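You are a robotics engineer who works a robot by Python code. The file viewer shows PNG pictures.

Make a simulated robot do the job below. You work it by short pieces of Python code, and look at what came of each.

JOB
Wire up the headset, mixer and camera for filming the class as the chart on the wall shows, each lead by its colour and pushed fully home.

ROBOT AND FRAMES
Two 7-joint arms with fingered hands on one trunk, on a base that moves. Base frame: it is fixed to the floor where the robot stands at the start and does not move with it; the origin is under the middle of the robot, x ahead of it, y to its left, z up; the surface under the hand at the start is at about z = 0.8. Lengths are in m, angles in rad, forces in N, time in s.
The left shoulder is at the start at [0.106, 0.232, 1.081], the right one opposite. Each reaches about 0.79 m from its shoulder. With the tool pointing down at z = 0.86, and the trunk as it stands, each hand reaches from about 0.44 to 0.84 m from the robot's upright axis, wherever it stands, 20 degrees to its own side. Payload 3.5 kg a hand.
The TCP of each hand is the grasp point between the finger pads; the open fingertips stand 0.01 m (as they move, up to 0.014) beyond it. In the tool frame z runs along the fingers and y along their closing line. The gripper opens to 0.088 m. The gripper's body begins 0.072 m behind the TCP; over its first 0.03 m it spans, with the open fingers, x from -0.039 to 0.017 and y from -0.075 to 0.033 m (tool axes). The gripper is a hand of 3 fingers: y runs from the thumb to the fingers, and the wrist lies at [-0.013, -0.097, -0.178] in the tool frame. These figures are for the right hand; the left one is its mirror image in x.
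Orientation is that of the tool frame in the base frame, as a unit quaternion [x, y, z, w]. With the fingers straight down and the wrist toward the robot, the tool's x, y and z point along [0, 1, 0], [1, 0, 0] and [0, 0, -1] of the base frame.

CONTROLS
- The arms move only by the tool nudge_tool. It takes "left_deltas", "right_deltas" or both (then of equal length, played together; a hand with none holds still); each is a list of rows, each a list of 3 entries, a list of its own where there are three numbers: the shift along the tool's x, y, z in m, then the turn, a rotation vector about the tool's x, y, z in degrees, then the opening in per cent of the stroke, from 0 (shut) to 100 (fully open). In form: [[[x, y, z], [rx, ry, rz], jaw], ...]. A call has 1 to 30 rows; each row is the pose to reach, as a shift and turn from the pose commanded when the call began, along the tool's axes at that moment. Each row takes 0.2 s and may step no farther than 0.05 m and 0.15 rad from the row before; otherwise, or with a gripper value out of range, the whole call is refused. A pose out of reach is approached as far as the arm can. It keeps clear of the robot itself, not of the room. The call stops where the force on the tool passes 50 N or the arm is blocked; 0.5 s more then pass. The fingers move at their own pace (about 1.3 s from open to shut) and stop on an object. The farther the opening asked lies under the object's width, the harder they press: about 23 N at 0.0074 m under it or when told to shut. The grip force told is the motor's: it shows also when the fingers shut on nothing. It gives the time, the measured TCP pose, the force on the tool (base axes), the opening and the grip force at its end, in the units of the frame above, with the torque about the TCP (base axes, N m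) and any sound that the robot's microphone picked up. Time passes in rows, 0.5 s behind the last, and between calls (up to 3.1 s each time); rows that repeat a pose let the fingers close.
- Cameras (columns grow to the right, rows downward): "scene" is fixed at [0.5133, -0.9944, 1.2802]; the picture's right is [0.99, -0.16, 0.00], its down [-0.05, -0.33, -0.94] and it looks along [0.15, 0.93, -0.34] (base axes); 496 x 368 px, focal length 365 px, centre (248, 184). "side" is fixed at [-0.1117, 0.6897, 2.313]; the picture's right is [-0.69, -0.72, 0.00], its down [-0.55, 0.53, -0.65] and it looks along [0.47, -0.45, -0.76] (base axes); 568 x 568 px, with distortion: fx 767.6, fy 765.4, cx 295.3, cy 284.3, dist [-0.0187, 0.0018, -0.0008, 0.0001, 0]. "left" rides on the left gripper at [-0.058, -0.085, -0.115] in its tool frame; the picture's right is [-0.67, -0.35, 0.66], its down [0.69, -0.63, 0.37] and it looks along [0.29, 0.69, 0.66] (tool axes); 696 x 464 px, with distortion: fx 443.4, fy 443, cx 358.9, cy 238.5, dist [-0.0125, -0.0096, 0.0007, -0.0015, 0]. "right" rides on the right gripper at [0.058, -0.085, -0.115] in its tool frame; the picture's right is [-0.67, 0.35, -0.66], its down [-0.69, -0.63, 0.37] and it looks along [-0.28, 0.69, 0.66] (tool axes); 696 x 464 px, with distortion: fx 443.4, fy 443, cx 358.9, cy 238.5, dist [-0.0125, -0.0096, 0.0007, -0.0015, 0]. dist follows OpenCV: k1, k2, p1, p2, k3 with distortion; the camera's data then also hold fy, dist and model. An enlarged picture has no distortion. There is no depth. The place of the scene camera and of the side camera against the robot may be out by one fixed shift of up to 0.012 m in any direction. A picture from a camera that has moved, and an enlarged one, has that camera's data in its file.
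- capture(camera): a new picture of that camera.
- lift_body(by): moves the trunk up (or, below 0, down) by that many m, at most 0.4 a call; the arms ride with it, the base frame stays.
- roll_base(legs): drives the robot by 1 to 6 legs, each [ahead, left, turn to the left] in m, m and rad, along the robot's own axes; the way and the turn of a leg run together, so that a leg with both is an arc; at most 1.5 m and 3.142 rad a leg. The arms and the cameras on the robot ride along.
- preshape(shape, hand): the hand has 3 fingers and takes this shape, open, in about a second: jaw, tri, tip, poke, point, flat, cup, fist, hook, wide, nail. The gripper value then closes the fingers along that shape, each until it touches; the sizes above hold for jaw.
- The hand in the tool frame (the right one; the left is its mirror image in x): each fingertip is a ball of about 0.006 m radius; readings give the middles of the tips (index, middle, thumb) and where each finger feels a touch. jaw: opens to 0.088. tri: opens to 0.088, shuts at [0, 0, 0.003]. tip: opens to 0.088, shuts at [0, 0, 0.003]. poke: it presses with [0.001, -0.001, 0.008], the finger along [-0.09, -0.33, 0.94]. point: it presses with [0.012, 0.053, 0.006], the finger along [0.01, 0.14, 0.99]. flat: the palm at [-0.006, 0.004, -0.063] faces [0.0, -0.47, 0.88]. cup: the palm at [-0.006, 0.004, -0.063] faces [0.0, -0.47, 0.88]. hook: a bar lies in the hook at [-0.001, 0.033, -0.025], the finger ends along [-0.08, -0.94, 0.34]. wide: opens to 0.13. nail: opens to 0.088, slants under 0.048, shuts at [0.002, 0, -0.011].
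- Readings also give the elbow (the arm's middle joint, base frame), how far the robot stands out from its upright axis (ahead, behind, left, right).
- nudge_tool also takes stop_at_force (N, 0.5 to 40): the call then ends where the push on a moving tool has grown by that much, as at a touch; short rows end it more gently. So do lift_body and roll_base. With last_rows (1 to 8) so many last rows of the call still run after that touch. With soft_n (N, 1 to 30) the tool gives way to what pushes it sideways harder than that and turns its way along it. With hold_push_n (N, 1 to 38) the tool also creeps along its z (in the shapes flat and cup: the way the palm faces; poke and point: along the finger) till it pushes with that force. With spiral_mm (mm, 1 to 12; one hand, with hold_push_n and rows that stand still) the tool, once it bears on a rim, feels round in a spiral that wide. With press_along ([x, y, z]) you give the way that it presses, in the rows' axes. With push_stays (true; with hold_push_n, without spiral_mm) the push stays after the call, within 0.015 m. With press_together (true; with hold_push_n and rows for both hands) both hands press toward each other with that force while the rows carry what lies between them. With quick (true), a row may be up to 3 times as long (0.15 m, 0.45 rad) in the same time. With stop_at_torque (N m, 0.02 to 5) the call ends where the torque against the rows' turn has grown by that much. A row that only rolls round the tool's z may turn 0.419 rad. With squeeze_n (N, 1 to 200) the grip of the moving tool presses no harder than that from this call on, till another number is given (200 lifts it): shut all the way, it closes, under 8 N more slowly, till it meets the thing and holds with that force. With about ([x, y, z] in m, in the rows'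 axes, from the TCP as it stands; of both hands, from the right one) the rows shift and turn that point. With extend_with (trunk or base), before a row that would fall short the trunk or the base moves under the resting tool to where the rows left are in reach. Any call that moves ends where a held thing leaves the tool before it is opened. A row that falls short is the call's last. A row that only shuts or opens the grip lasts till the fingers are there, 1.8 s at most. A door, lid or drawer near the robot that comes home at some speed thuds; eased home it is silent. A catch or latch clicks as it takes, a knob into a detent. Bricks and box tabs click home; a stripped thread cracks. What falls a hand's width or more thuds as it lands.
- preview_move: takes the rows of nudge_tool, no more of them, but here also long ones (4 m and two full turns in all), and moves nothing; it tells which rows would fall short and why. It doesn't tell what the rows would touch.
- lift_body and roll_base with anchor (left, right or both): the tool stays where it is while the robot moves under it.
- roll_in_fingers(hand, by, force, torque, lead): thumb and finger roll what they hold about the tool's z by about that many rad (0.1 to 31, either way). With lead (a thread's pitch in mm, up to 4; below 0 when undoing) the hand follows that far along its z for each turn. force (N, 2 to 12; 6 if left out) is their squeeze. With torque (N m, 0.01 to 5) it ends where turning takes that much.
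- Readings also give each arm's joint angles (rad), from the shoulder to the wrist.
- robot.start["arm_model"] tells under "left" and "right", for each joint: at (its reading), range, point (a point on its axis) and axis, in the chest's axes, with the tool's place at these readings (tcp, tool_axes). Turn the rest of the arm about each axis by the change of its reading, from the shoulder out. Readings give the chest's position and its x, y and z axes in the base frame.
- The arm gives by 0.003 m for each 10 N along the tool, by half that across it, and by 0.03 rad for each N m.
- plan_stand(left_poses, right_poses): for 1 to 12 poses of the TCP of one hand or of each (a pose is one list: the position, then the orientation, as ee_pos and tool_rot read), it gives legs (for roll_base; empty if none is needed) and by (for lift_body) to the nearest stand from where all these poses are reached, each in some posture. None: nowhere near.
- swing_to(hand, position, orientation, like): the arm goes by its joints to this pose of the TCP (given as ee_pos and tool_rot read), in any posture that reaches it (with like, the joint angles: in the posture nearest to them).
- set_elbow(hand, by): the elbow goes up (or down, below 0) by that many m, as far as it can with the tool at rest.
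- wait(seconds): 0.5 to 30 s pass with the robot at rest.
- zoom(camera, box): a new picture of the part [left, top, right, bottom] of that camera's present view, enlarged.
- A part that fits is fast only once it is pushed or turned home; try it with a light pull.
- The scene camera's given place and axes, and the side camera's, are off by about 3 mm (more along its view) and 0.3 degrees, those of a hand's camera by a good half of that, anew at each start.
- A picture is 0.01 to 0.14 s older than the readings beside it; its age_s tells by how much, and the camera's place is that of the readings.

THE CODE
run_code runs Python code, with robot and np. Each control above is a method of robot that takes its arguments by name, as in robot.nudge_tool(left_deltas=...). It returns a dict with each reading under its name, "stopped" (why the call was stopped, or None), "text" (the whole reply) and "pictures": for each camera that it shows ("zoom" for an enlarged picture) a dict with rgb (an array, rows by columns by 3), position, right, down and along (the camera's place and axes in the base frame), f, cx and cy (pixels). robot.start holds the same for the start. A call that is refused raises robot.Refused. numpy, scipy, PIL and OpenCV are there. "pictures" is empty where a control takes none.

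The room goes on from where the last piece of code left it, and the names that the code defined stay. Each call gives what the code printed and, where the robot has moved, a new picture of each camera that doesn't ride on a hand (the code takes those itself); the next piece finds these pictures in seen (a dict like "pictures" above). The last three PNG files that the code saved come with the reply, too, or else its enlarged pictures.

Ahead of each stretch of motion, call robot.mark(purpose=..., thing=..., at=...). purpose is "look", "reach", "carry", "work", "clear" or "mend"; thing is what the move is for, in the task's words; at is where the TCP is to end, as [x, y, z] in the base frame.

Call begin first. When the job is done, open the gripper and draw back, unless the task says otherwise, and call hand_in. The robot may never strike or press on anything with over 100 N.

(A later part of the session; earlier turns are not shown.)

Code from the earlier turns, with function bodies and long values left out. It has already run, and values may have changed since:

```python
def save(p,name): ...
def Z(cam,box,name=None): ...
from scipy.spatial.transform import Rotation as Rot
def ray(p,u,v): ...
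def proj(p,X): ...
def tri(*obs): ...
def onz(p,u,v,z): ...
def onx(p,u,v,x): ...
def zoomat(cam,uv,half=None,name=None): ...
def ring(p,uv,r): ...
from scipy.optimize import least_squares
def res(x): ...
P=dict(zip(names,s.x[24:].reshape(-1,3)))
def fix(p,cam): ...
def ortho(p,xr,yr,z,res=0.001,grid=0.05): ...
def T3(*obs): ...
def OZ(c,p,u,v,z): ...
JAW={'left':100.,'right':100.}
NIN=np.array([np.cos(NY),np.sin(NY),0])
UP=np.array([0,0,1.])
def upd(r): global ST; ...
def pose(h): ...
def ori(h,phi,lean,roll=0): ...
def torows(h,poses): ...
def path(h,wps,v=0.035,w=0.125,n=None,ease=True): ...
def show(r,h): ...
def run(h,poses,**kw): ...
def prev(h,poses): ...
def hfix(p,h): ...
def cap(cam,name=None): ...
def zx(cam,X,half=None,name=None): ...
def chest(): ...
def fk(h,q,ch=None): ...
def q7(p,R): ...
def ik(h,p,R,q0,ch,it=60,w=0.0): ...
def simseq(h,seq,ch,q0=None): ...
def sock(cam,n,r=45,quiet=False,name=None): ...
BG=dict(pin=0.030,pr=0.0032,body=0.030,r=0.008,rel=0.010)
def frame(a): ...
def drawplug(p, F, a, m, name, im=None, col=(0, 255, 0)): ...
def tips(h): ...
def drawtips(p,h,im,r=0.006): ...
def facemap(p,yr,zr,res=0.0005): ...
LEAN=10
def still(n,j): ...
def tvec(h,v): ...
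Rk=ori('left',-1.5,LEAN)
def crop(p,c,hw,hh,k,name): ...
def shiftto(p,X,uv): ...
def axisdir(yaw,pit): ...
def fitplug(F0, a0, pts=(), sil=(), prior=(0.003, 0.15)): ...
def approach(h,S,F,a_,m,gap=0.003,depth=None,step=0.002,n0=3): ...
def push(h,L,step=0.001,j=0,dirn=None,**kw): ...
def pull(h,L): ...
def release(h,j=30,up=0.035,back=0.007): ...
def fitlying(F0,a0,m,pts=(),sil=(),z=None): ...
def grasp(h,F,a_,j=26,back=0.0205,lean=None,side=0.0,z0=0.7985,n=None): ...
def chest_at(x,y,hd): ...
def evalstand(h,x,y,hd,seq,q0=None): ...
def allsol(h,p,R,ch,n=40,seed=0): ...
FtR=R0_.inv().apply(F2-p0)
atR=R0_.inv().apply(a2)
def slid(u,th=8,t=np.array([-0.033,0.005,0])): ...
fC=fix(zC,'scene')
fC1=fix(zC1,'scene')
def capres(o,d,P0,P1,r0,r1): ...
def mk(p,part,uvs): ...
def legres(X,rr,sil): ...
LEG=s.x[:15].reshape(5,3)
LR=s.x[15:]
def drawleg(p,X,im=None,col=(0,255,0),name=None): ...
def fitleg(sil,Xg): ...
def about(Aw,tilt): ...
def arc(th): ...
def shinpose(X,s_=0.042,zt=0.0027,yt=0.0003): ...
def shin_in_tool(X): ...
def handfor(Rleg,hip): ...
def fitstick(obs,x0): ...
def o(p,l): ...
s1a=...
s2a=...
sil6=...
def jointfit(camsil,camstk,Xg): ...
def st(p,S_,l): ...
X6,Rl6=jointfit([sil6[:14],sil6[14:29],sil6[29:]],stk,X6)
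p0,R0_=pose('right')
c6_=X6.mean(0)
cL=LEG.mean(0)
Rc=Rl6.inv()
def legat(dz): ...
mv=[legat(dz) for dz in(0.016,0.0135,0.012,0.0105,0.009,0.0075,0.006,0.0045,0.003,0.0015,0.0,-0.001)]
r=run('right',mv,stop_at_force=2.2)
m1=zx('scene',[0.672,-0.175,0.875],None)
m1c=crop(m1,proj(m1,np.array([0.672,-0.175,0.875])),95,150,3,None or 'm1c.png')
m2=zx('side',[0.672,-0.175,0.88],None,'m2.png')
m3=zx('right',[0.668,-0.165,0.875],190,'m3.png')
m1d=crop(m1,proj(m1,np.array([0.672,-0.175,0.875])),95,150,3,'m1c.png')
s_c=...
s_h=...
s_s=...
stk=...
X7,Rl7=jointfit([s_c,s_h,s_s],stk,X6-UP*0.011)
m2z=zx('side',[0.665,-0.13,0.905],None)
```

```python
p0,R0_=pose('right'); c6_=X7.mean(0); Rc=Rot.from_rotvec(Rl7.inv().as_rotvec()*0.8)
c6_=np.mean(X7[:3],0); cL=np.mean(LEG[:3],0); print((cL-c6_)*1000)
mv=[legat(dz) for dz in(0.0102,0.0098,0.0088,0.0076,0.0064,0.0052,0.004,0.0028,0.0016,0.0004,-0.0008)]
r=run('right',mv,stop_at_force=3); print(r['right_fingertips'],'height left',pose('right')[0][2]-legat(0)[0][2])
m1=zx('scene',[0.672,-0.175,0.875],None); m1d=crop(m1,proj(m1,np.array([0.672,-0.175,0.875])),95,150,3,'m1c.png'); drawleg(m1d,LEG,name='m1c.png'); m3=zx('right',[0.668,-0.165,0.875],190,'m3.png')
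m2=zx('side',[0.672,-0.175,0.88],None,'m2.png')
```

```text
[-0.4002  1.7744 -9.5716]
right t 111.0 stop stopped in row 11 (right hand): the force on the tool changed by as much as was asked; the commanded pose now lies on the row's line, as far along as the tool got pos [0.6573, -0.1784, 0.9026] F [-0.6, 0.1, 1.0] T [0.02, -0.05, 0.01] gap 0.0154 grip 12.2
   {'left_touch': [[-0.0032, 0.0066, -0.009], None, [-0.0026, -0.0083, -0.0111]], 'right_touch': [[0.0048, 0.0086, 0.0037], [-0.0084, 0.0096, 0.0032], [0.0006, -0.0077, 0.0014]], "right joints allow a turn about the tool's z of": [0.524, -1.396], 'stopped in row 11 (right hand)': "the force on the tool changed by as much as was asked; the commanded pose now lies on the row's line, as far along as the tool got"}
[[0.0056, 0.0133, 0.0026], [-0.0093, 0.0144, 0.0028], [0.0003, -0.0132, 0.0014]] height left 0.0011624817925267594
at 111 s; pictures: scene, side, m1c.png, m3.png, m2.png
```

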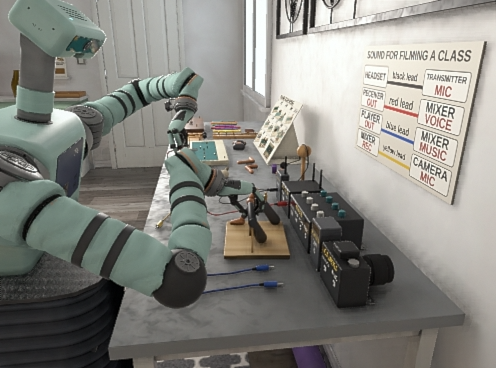

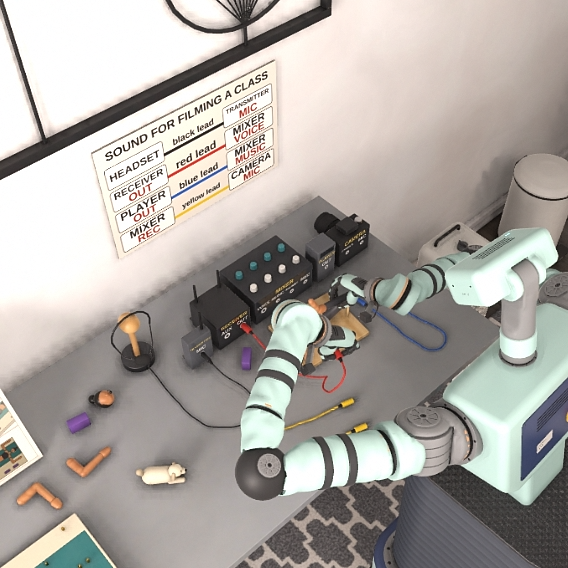

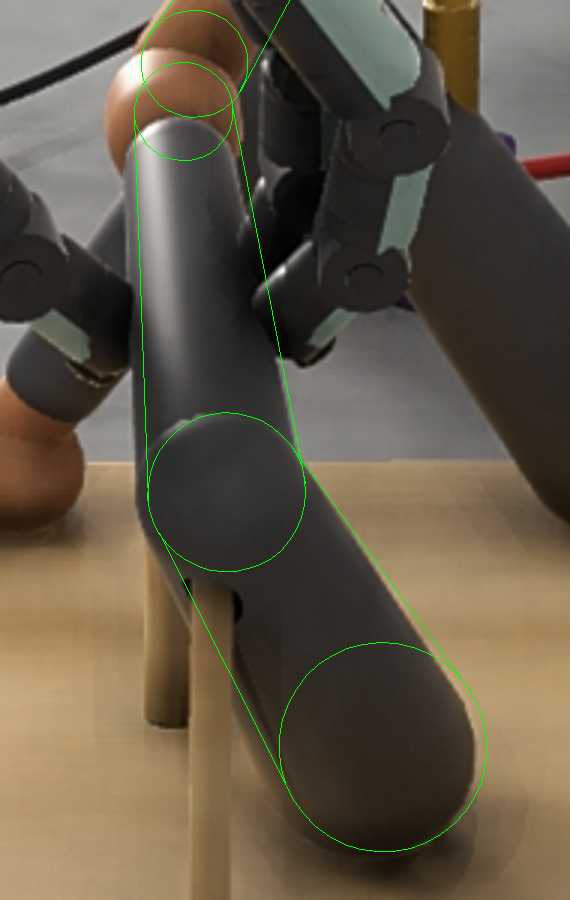

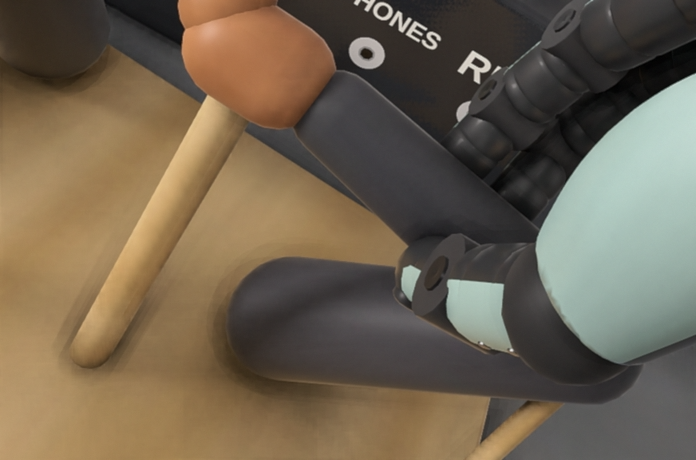

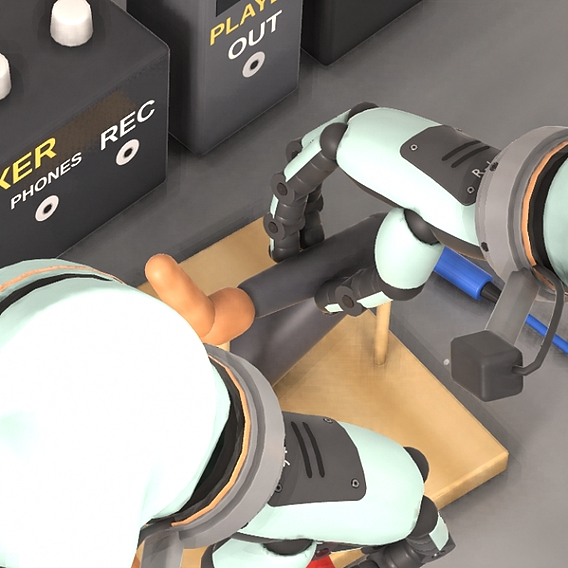

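```python
p0,R0_=pose('right'); Cst=np.array([0.677,-0.139,0])
def slid(u,th=9,t=np.array([-0.0315,0.005,0])):
    Rz=Rot.from_euler('z',th*min(1,u*1.3),degrees=True); Rp_=Rot.from_euler('z',th*u,degrees=True)
    return (Cst+Rp_.apply(p0-Cst)+t*u-UP*0.0003,Rz*R0_,0)
robot.mark(purpose='carry',thing='wooden figure stand, a little away from the mixer',at=[float(x) for x in slid(1)[0]])
r=run('right',[slid(u) for u in(0.06,0.16,0.28,0.40,0.52,0.64,0.76,0.87,0.95,1.0)],stop_at_force=8,squeeze_n=14); print(r['right_fingertips'])
m1=zx('scene',[0.66,-0.15,0.85],50,'m1.png'); m3=cap('right','m3.png'); m2=zx('side',[0.65,-0.15,0.83],65,'m2.png')
```

```text
right t 113.3 stop None pos [0.6345, -0.176, 0.9027] F [1.4, 0.2, 1.1] T [0.01, -0.03, -0.06] gap 0.0126 grip 14.5
   {'left_touch': [[-0.0034, 0.0071, -0.0108], None, [-0.0033, -0.0082, -0.0113]], 'right_touch': [[0.0064, 0.0094, 0.0041], [-0.0099, 0.0094, 0.0041], [-0.0002, -0.008, 0.0032]], "right joints allow a turn about the tool's z of": [0.524, -1.396]}
[[0.006, 0.0129, 0.003], [-0.0093, 0.0125, 0.0035], [0.0012, -0.0119, 0.0028]]
at 113 s; pictures: scene, side, m1.png, m3.png, m2.png
```

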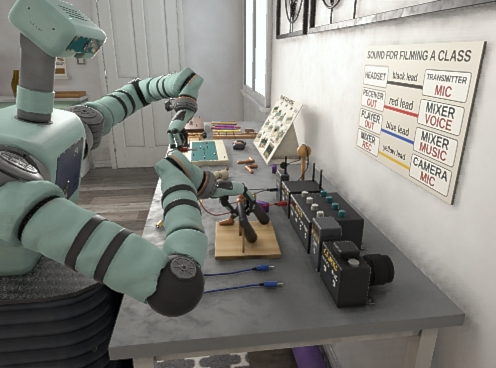

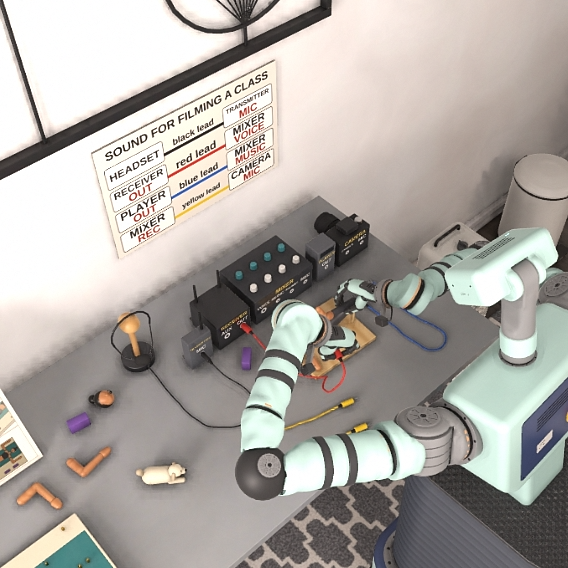

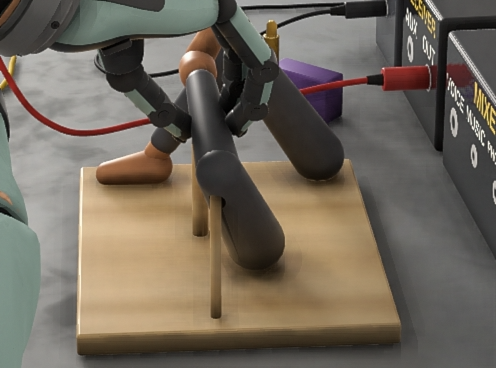

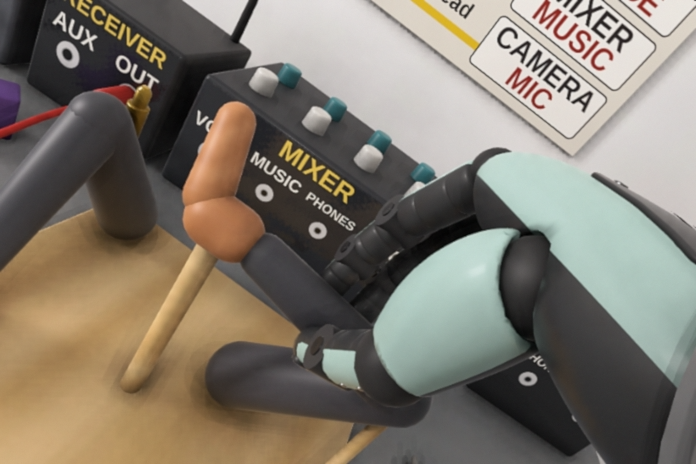

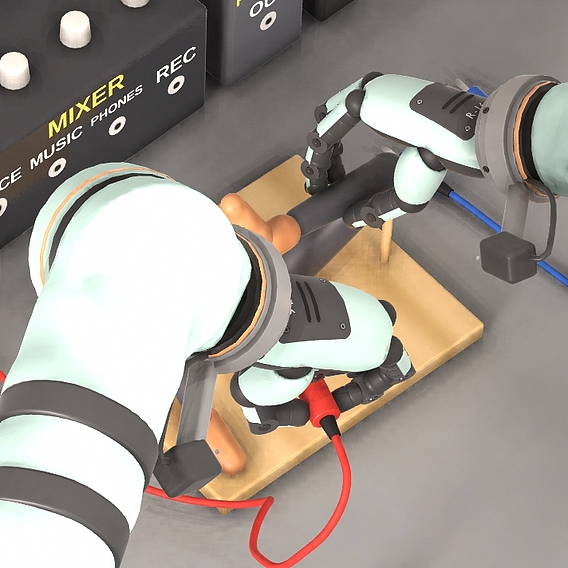

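```python
old=np.array([P['bc_nr'],P['bc_fr'],P['bc_fl'],P['bc_nl']])
new=np.array([onz(m1,77,335,0.8088),onz(m1,400,323,0.8088),onz(m1,350,159,0.8094),onz(m1,82,168,0.8098)])
old_s=np.array([onz(fC1,136,334,0.8088),onz(fC1,378,332,0.8088),onz(fC,395,261,0.8094),onz(fC,85,262,0.8098)])
print(new,(new-old_s)*1000,np.linalg.norm(new-old_s,axis=1))
print('side',onz(m2,483,325,0.809),onz(m2,298,155,0.809),onz(m2,222,501,0.809))
def planar(A,B):
    a_=A[:,:2]-A[:,:2].mean(0); b_=B[:,:2]-B[:,:2].mean(0); th=np.arctan2((a_[:,0]*b_[:,1]-a_[:,1]*b_[:,0]).sum(),(a_*b_).sum())
    Rz=Rot.from_euler('z',th); t=B.mean(0)-A.mean(0); t[2]=0; c=A.mean(0); print('turn',np.degrees(th),'shift',t,np.linalg.norm(t)); return lambda X: Rz.apply(np.array(X)-c)+c+t
mvst=planar(old_s,new)
FIG={'hipL':[0.7468,-0.0701,0.8219],'kneeL':[0.6986,-0.0639,0.8938],'gold':[0.7177,-0.0677,0.9063],'footL':[0.6238,-0.0547,0.8168],'toe':LEG[4],'ankle':LEG[2],'kneeR':LEG[1],'hipR':LEG[0]}
for k,v in FIG.items(): print(k,mvst(v),np.linalg.norm(mvst(v)-v).round(4))
```

```text
[[ 0.5628 -0.2189  0.8088]
 [ 0.723  -0.2326  0.8088]
 [ 0.7385 -0.0457  0.8094]
 [ 0.5793 -0.0339  0.8098]] [[-22.771    1.2461   0.    ]
 [-20.9454   9.9162   0.    ]
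 [-31.2687   9.61     0.    ]
 [-32.2734  -1.4089   0.    ]] [0.0228 0.0232 0.0327 0.0323]
side [ 0.564  -0.2224  0.809 ] [ 0.7218 -0.2363  0.809 ] [ 0.5818 -0.0346  0.809 ]
turn 3.2083917752540887 shift [-0.0268  0.0048  0.    ] 0.027248079660142383
hipL [ 0.7161 -0.0615  0.8219] 0.0319
kneeL [ 0.6676 -0.058   0.8938] 0.0315
gold [ 0.6869 -0.0607  0.9063] 0.0316
footL [ 0.5924 -0.053   0.8168] 0.0314
toe [ 0.655  -0.1085  0.9332] 0.0286
ankle [ 0.6373 -0.1281  0.9097] 0.0274
kneeR [ 0.634  -0.212   0.8899] 0.0227
hipR [ 0.663  -0.1611  0.8229] 0.0258
at 113 s; pictures: none, as the robot has not moved
```

```python
p0,R0_=pose('right')
mv=[(p0+np.array([-0.0098,0.002,-0.0002])*u,Rot.from_euler('z',3.5*u,degrees=True)*R0_,0) for u in(0.2,0.5,0.8,1.0)]
robot.mark(purpose='carry',thing='wooden figure stand, a little away from the mixer',at=[float(x) for x in mv[-1][0]])
r=run('right',mv,stop_at_force=8); print(r['right_fingertips'])
m1=zx('scene',[0.66,-0.15,0.85],50,'m1.png')
```

```text
right t 114.5 stop None pos [0.6234, -0.1736, 0.9036] F [1.2, -0.6, 2.0] T [0.02, -0.05, -0.07] gap 0.0127 grip 14.1
   {'left_touch': [[-0.0022, 0.0058, -0.0105], None, [-0.0025, -0.0086, -0.0113]], 'right_touch': [[0.006, 0.0107, 0.0041], [-0.0099, 0.0088, 0.0041], [-0.0006, -0.0077, 0.0027]], "right joints allow a turn about the tool's z of": [0.524, -1.222]}
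[[0.006, 0.0129, 0.003], [-0.0093, 0.0125, 0.0035], [-0.0004, -0.0123, 0.0016]]
at 114 s; pictures: scene, side, m1.png
```

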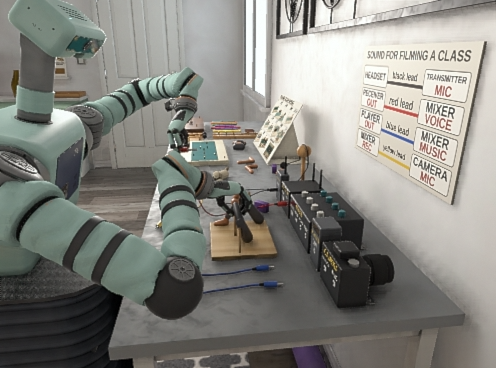

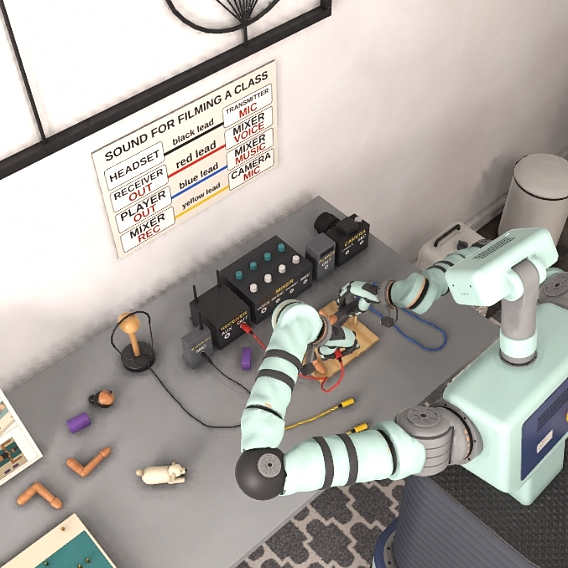

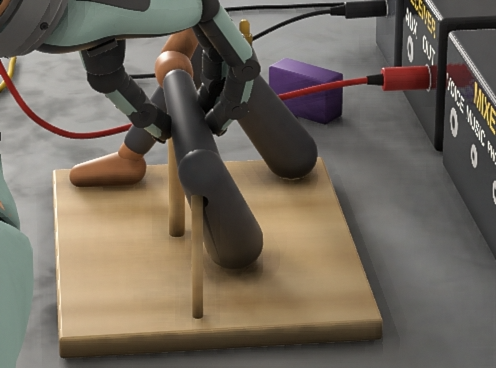

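```python
p0,R0_=pose('right'); zt_=R0_.as_matrix()[:,2]
waitR=np.array([0.53,-0.33,1.0])
robot.mark(purpose='clear',thing='wooden figure stand',at=[float(x) for x in waitR])
mv=[(p0,R0_,46)]+[(p,R,max(j,46)) for p,R,j in path('right',[(p0-zt_*0.03,R0_,46),(p0-zt_*0.06+[-0.005,-0.05,0.01],R0_,60),(waitR,ori('right',-65,LEAN),100)],v=0.028)]
t=prev('right',mv)['text']
if t.startswith('every'):
    r=run('right',mv); print(r['right_elbow'])
    r=upd(robot.preshape(shape='nail',hand='right')); JAW['right']=100; print(r['right_fingertips'])
m1=zx('scene',[0.66,-0.15,0.85],50,'m1.png'); Rv=cap('right','Rv.png')
new=np.array([onz(m1,59,338,0.8088),onz(m1,382,320,0.8088),onz(m1,324,158,0.8094),onz(m1,54,170,0.8098)])
print(new,np.linalg.norm(new-old_s,axis=1)); mvst=planar(old_s,new)
FIGN={k:mvst(v) for k,v in FIG.items()}
for k,v in FIG.items(): print(k,FIGN[k],np.linalg.norm(FIGN[k]-v).round(4))
drawleg(m1,mvst(LEG),name='m1.png')
```

```text
every row is in reach
right fingertips at the last pose, as now bent (base frame): [[0.54, -0.32, 0.994], [0.547, -0.334, 0.996], [0.52, -0.336, 0.995]]
right t 118.8 stop None pos [0.5299, -0.3299, 0.9989] F [0.4, -1.0, 0.0] T [0.02, -0.05, 0.0] gap 0.086 grip 0.1
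   {'left_touch': [[-0.0023, 0.0055, -0.011], None, [-0.0022, -0.0097, -0.0118]], "right joints allow a turn about the tool's z of": [0.0, -1.745]}
[0.4402, -0.6307, 1.0852]
[[-0.0002, 0.0478, 0.0022], [-0.0088, -0.0026, -0.0348], [0.0001, -0.0505, 0.0011]]
[[ 0.5539 -0.2203  0.8088]
 [ 0.7148 -0.2283  0.8088]
 [ 0.7234 -0.0419  0.8094]
 [ 0.5628 -0.0341  0.8098]] [0.0317 0.0324 0.0482 0.0488]
turn 5.2153108231940255 shift [-0.039   0.0064  0.    ] 0.039528170894795926
hipL [ 0.7014 -0.0577  0.8219] 0.0471
kneeL [ 0.6528 -0.0559  0.8938] 0.0465
gold [ 0.6722 -0.0579  0.9063] 0.0466
footL [ 0.5775 -0.0535  0.8168] 0.0463
toe [ 0.642  -0.1068  0.9332] 0.0418
ankle [ 0.6249 -0.127   0.9097] 0.0398
kneeR [ 0.6246 -0.211   0.8899] 0.0322
hipR [ 0.6518 -0.159   0.8229] 0.0372
at 120 s; pictures: scene, side, Rv.png, m1.png
```

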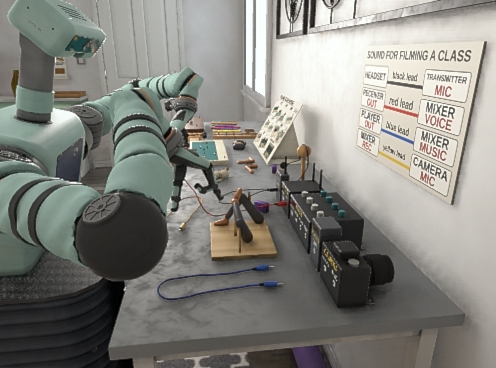

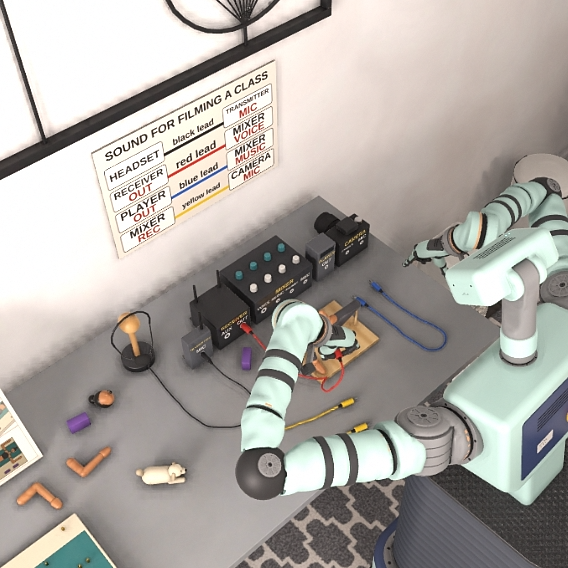

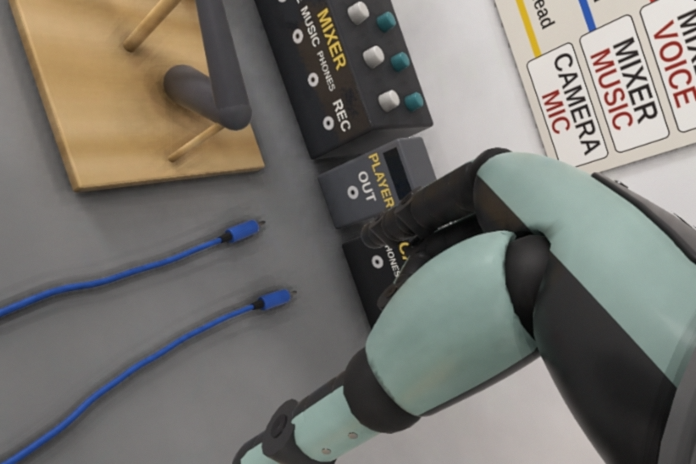

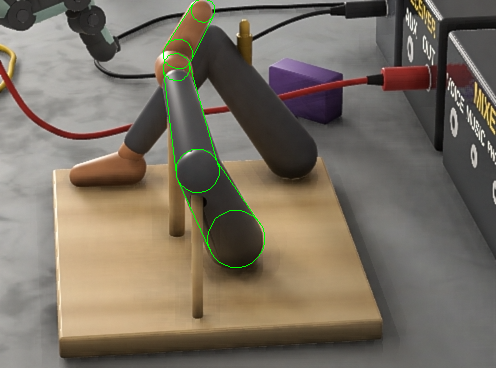

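```python
P['voice']=np.array([0.7957,-0.0660,0.8392])
p1,R1_=pose('left'); Fw=p1+R1_.apply(FtR); aw=R1_.apply(atR)
zr3=zx('left',Fw-aw*0.02,110); drawplug(zr3,Fw,aw,BG,'fit0.png')
over=np.array([0.735,-0.074,0.925])
robot.mark(purpose='carry',thing='red lead to mixer VOICE',at=[0.742,-0.066,0.829])
mv=path('left',[([0.58,-0.055,1.005],ori('left',-6,LEAN),0),([0.68,-0.078,0.98],ori('left',6,LEAN),0),(over,ori('left',8,LEAN),0)],v=0.022)
t=prev('left',mv+[(np.array([0.742,-0.066,0.829]),Rk,0),(np.array([0.775,-0.066,0.829]),Rk,0)])['text']
if t.startswith('every'):
    r=run('left',mv,squeeze_n=16); print(r['left_fingertips'],r['left_elbow'])
    L6=cap('left','L6.png'); m1=zx('scene',[0.67,-0.07,0.88],55,'m1.png'); m2=zx('side',[0.66,-0.06,0.87],70,'m2.png')
```

```text
every row is in reach
left fingertips at the last pose, as now bent (base frame): [[0.771, -0.077, 0.839], [0.773, -0.066, 0.88], [0.771, -0.055, 0.841]]
left t 123.0 stop None pos [0.7352, -0.0752, 0.9263] F [0.6, 0.5, -0.4] T [-0.02, 0.01, 0.01] gap 0.0087 grip 7.4
   {'left_touch': [[-0.0032, 0.0053, -0.0108], None, [-0.003, -0.009, -0.0111]], "left joints allow a turn about the tool's z of": [1.396, -2.967]}
[[-0.0036, 0.0087, -0.0114], [0.0071, -0.0018, -0.0511], [-0.0032, -0.0135, -0.0108]] [0.4841, 0.2102, 1.0734]
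at 123 s; pictures: scene, side, L6.png, m1.png, m2.png
```

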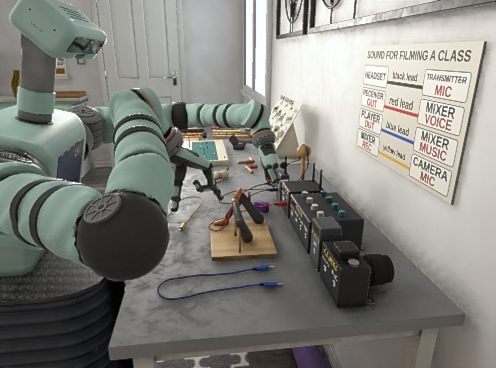

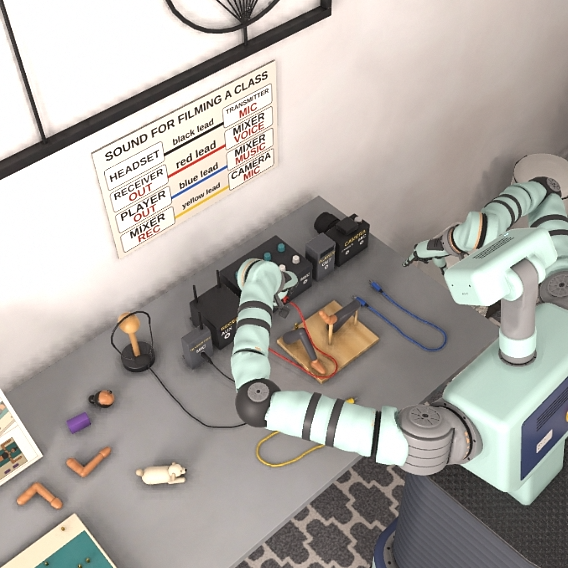

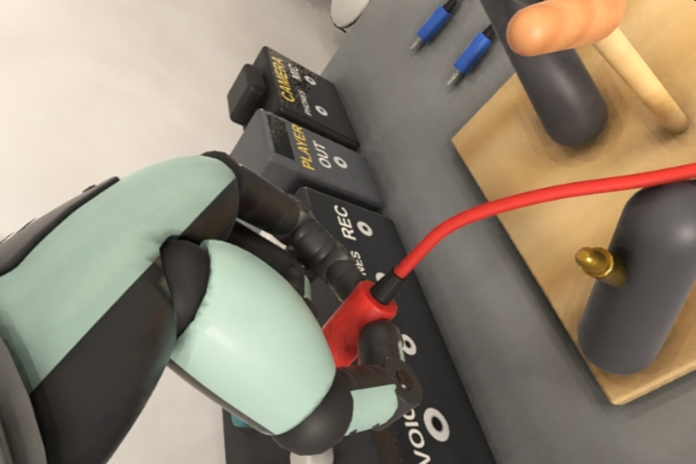

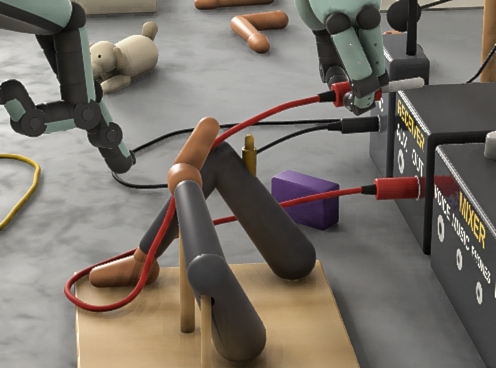

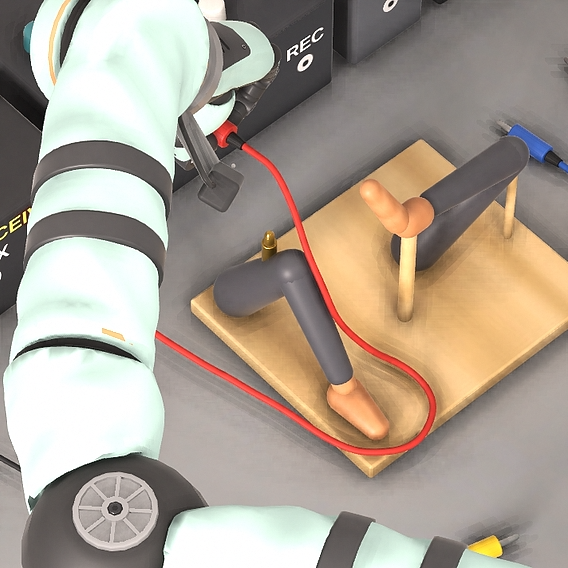

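```python
for n in('voice','rec','player'): sock('left',n,110 if n=='voice' else 70)
Rk4=ori('left',-0.5,LEAN,3)
pre=P['voice']-NIN*(0.030+0.0075)-Rk4.apply(FtR); print(pre)
mv=path('left',[([0.739,-0.074,0.875],ori('left',5,LEAN,2),0),(pre+[0,-0.001,0.001],Rk4,0)],v=0.014)
r=run('left',mv,squeeze_n=16); print(r['left_fingertips'],r['left_elbow'])
p1,R1_=pose('left'); Fw=p1+R1_.apply(FtR); aw=R1_.apply(atR)
zr3=zx('left',Fw-aw*0.02,110); drawplug(zr3,Fw,aw,BG,'fit.png')
zs6=zx('scene',Fw+aw*0.005,None); cs6=crop(zs6,proj(zs6,Fw-aw*0.002),110,60,5,'cs6.png')
print(proj(cs6,P['voice']),proj(cs6,Fw+aw*0.03),proj(cs6,Fw),proj(cs6,Fw-aw*0.039))
zd6=zx('side',Fw,None); drawplug(zd6,Fw,aw,BG,'zd6.png')
```

```text
left voice on face minus map (mm) [-0.  -0.5  2.8] px 24.1 [119. 216.]
left rec on face minus map (mm) [0.  1.5 3.6] px 19.8 [ 53. 110.]
left player on face minus map (mm) [0.  1.9 3.7] px 17.9 [40. 97.]
[ 0.7404 -0.066   0.8273]
left t 125.2 stop None pos [0.7405, -0.0677, 0.828] F [-0.3, -0.5, -0.3] T [0.03, 0.01, 0.02] gap 0.0096 grip 6.7
   {'left_touch': [[-0.003, 0.006, -0.0111], None, [-0.0022, -0.0091, -0.0109]], "left joints allow a turn about the tool's z of": [1.222, -2.443]}
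[[-0.0036, 0.0087, -0.0114], [0.0071, -0.0018, -0.0511], [-0.0032, -0.0135, -0.0108]] [0.49, 0.1948, 1.0238]
[953.1635 282.4929] [879.6477 284.7589] [572.8221 305.0167] [169.867  331.6213]
at 125 s; pictures: scene, side, fit.png, cs6.png, zd6.png
```

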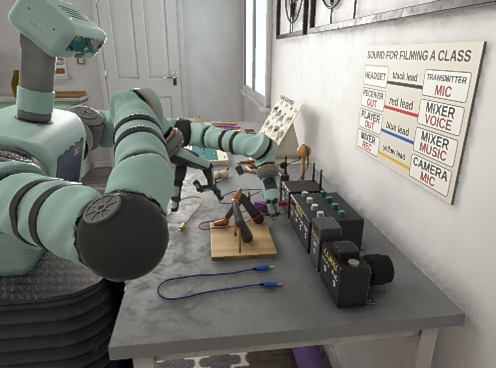

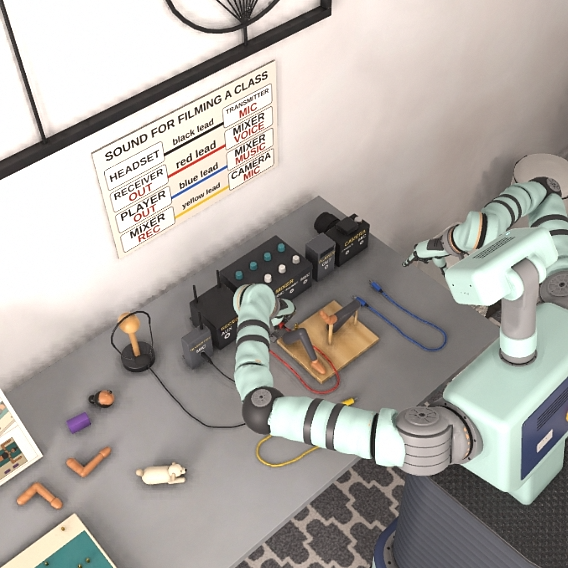

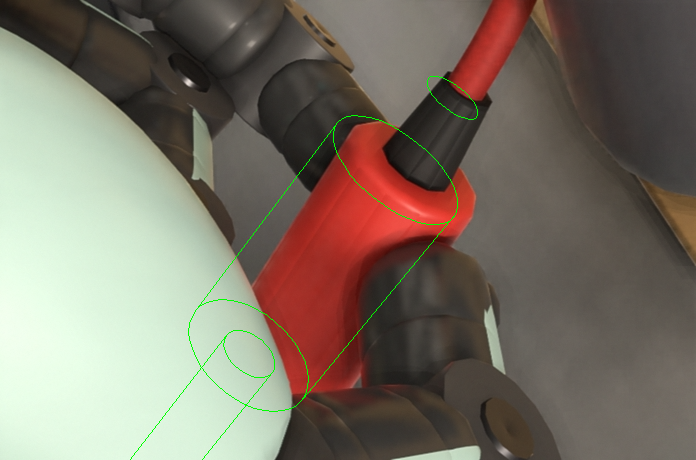

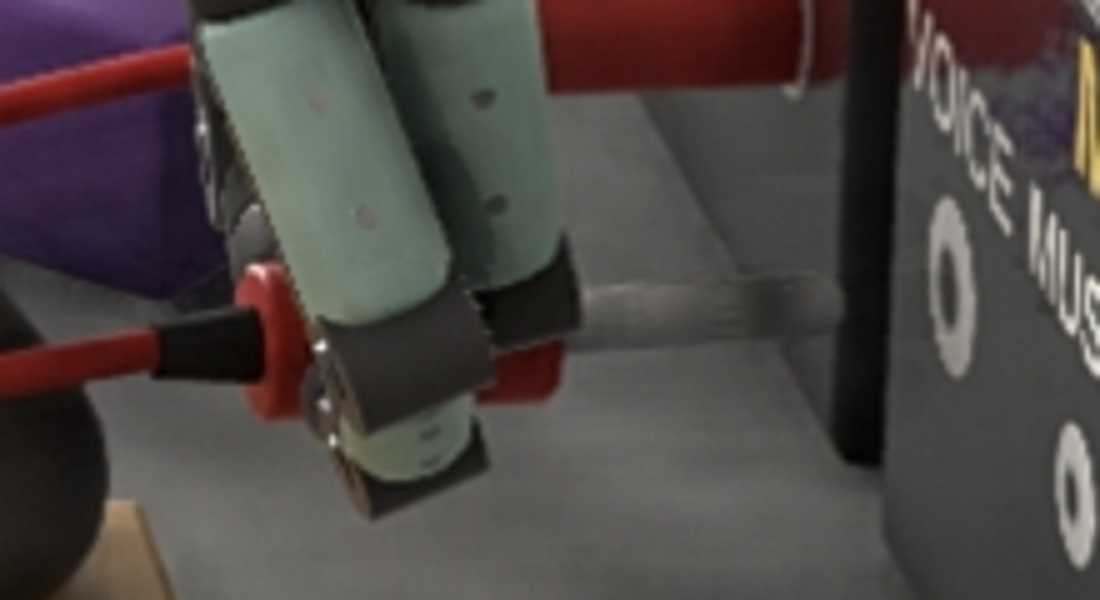

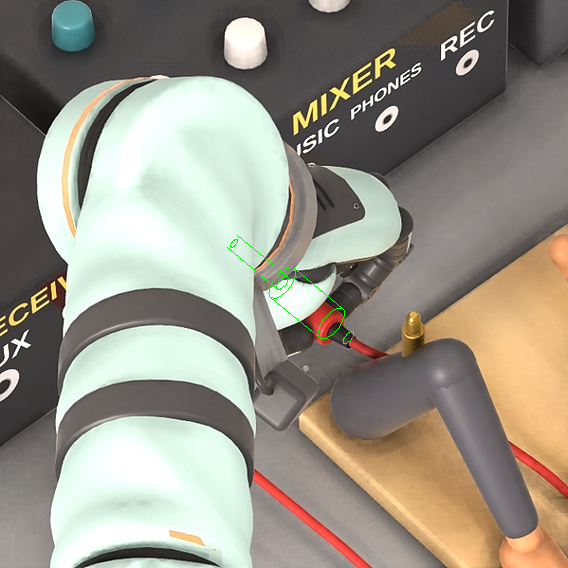

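```python
c6=shiftto(cs6,P['voice'],(951,287))
cm,_,_=ring(zd6,proj(zd6,P['phones']),18); d6=shiftto(zd6,P['phones']+UP*0.0006,cm); print(cm,proj(zd6,P['phones']))
Ff,af=fitplug(Fw,aw,[(c6,845,301,0.030,.0004),(c6,158,355,-0.039,.0004),(zr3,468,88,-0.039,.0003),(d6,351,342,-0.039,.0007)],[(zr3,351,132,.0075,.0002),(zr3,253,290,.0075,.0002),(zr3,472,218,.0075,.0002),(zr3,355,386,.0075,.0003),(c6,600,287,.0032,.0002),(c6,600,349,.0032,.0002),(c6,800,273,.0032,.0002),(c6,800,335,.0032,.0002)])
drawplug(zr3,Ff,af,BG,'fit.png'); drawplug(c6,Ff,af,BG,'c4.png')
print('tip-socket',(Ff+af*0.030-P['voice'])*1000, 'in tool',R1_.inv().apply(Ff-p1),R1_.inv().apply(af))
```

```text
[386.2264 118.1587] [385.9625 118.1775]
F [ 0.7569 -0.0637  0.8372] yaw 5.3 pitch -1.9 res [-0.2  0.1  0.2 -0.5 -0.1 -0.3 -0.   0.1 -0.1  0.3  0.1  0.1 -0.2 -0.5 -0.3 -0.8 -0.9 -1.8 -1.5 -1.1 -0.4  0.4 -0.7  0.6 -0.2]
tip-socket [-8.9012  5.0227 -2.9308] in tool [ 0.0177 -0.0045 -0.006 ] [ 0.9737 -0.0932  0.2078]
at 125 s; pictures: fit.png, c4.png
```

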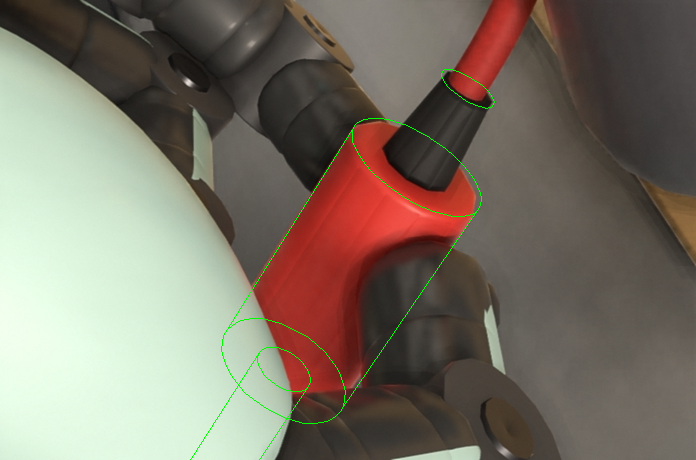

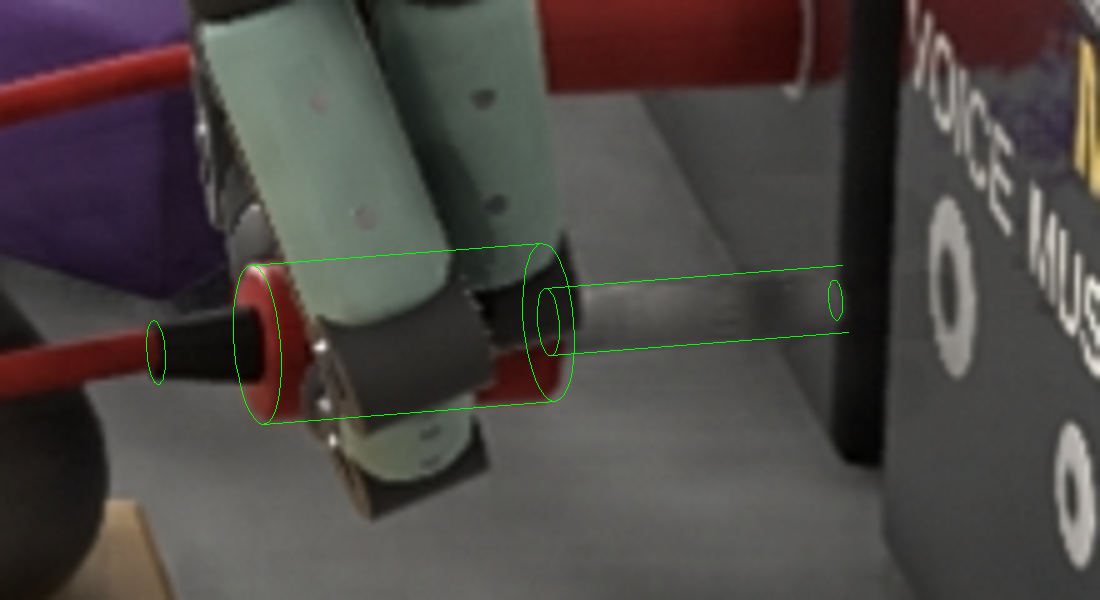

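```python
pp,home=approach('left',P['voice'],Ff,af,BG,gap=0.0025,n0=4)
FtR=R1_.inv().apply(Ff-p1); atR=R1_.inv().apply(af)
r=run('left',pp[:4],squeeze_n=20); print(r['left_fingertips'])
p1,R1_=pose('left'); Fw=p1+R1_.apply(FtR); aw=R1_.apply(atR)
zr3=zx('left',Fw-aw*0.02,110); drawplug(zr3,Fw,aw,BG,'fit.png')
zs6=zx('scene',Fw+aw*0.005,None); cs6=crop(zs6,proj(zs6,Fw-aw*0.002),110,60,5,'cs6.png')
print(proj(cs6,P['voice']),proj(cs6,Fw+aw*0.03),proj(cs6,Fw),proj(cs6,Fw-aw*0.039))
zd6=zx('side',Fw,None); drawplug(zd6,Fw,aw,BG,'zd6.png')
```

```text
left t 126.5 stop None pos [0.7456, -0.0673, 0.8282] F [-0.2, -0.2, -0.1] T [-0.01, 0.0, 0.07] gap 0.009 grip 8.6
   {'left_touch': [[-0.0025, 0.0059, -0.0109], None, [-0.0019, -0.0091, -0.0117]], "left joints allow a turn about the tool's z of": [1.222, -3.491]}
[[-0.0024, 0.0088, -0.0098], [0.0071, -0.0018, -0.0511], [-0.0024, -0.0139, -0.0115]]
[915.1837 272.8512] [878.8165 287.2647] [572.722  303.9356] [171.7113 325.776 ]
at 127 s; pictures: scene, side, fit.png, cs6.png, zd6.png
```

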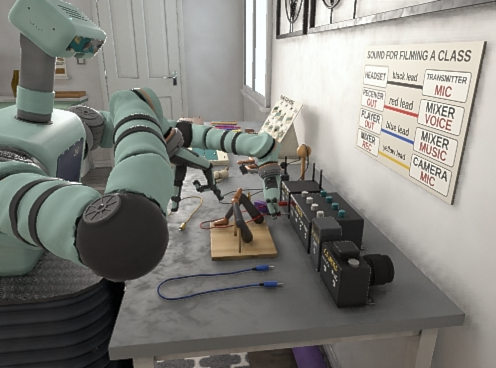

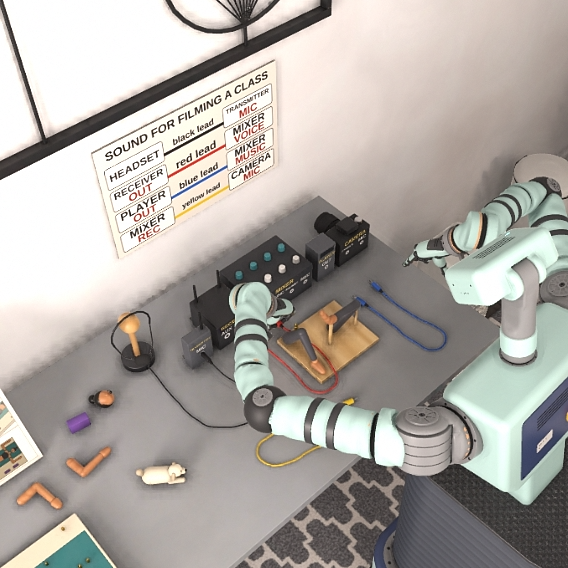

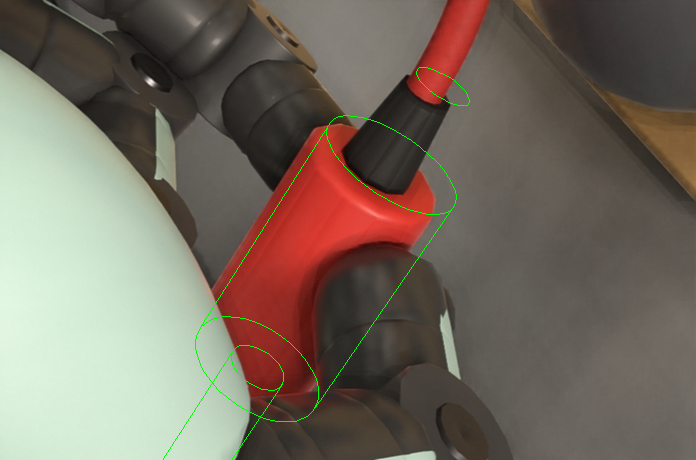

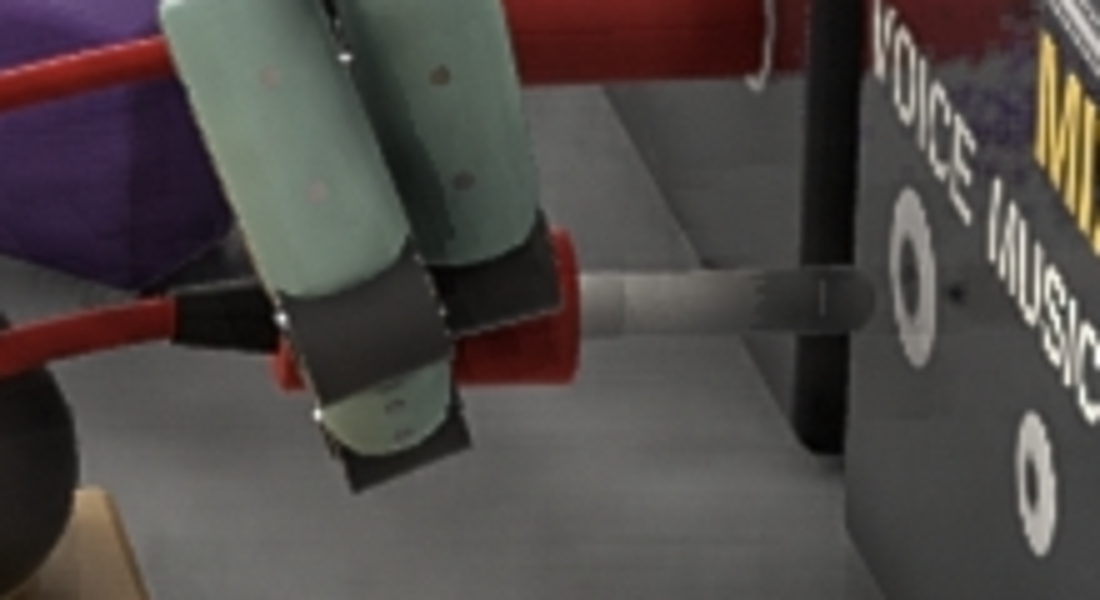

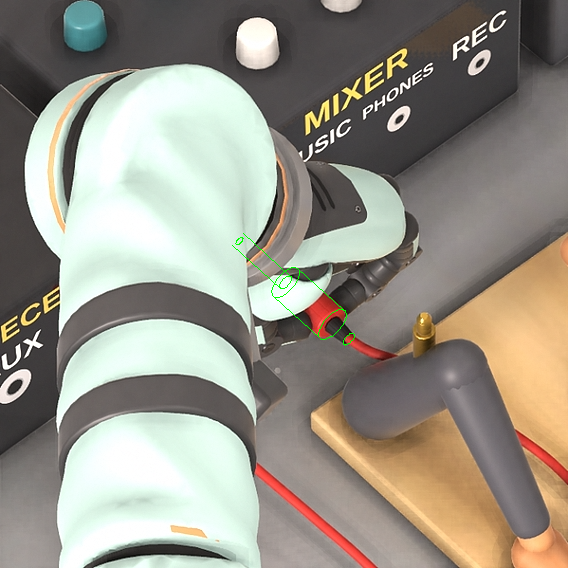

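```python
c6=shiftto(cs6,P['voice'],(913,277))
cm,_,_=ring(zd6,proj(zd6,P['phones']),18); d6=shiftto(zd6,P['phones']+UP*0.0006,cm)
Ff,af=fitplug(Fw,aw,[(c6,877,298,0.030,.0004),(c6,173,315,-0.039,.0004),(zr3,426,90,-0.039,.0003),(d6,349,339,-0.039,.0007)],[(zr3,312,131,.0075,.0002),(zr3,213,290,.0075,.0002),(zr3,432,218,.0075,.0002),(zr3,312,388,.0075,.0003),(c6,600,272,.0031,.0002),(c6,600,337,.0031,.0002),(c6,820,267,.0031,.0002),(c6,820,333,.0031,.0002)])
print('tip-socket',(Ff+af*0.030-P['voice'])*1000, 'in tool',R1_.inv().apply(Ff-p1),R1_.inv().apply(af))
drawplug(zr3,Ff,af,BG,'fit.png')
```

```text
F [ 0.7623 -0.0662  0.8388] yaw -3.2 pitch -1.3 res [ 0.2  0.6  1.4 -0.4  0.1 -0.  -0.3 -1.2  1.   0.7  1.  -0.2 -0.5 -0.6 -0.6 -1.2 -0.   0.   0.3  0.3  0.1 -0.1  0.4 -0.2 -0.2]
tip-socket [-3.464  -1.8821 -1.1243] in tool [ 0.0182 -0.0037 -0.0068] [ 0.9704 -0.0676  0.2317]
at 127 s; pictures: fit.png
```

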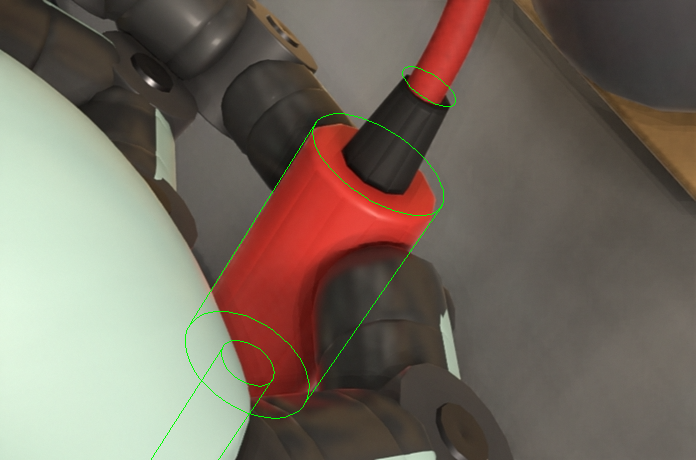

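```python
pp,home=approach('left',P['voice'],Ff,af,BG,gap=0.002,step=0.0016,depth=0.016,n0=2)
robot.mark(purpose='work',thing='red lead into mixer VOICE',at=[float(x) for x in home])
r=run('left',pp,stop_at_force=4,squeeze_n=20); print('short of home',(home-pose('left')[0])@NIN,home,r['left_fingertips'])
zs6=zx('scene',P['voice']-NIN*0.02,None); cs6=crop(zs6,proj(zs6,P['voice']-NIN*0.032),110,60,5,'cs6.png'); print(proj(cs6,P['voice']))
p1,R1_=pose('left'); zr3=zx('left',p1+UP*0.008,110,'zr3.png')
```

```text
left t 130.7 stop stopped in row 14 (left hand): the force on the tool changed by as much as was asked; the commanded pose now lies on the row's line, as far along as the tool got pos [0.762, -0.0661, 0.829] F [0.8, -0.1, 0.3] T [0.0, 0.02, 0.05] gap 0.0089 grip 16.8
   {'left_touch': [[-0.0028, 0.0054, -0.0116], None, [-0.001, -0.0088, -0.0117]], "left joints allow a turn about the tool's z of": [0.873, -3.491], 'stopped in row 14 (left hand)': "the force on the tool changed by as much as was asked; the commanded pose now lies on the row's line, as far along as the tool got"}
short of home 0.01733227227517405 [ 0.7793 -0.0676  0.8282] [[-0.003, 0.0093, -0.0105], [0.0071, -0.0018, -0.0511], [-0.0018, -0.0122, -0.012]]
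[879.2609 288.0301]
at 131 s; pictures: scene, side, cs6.png, zr3.png
```

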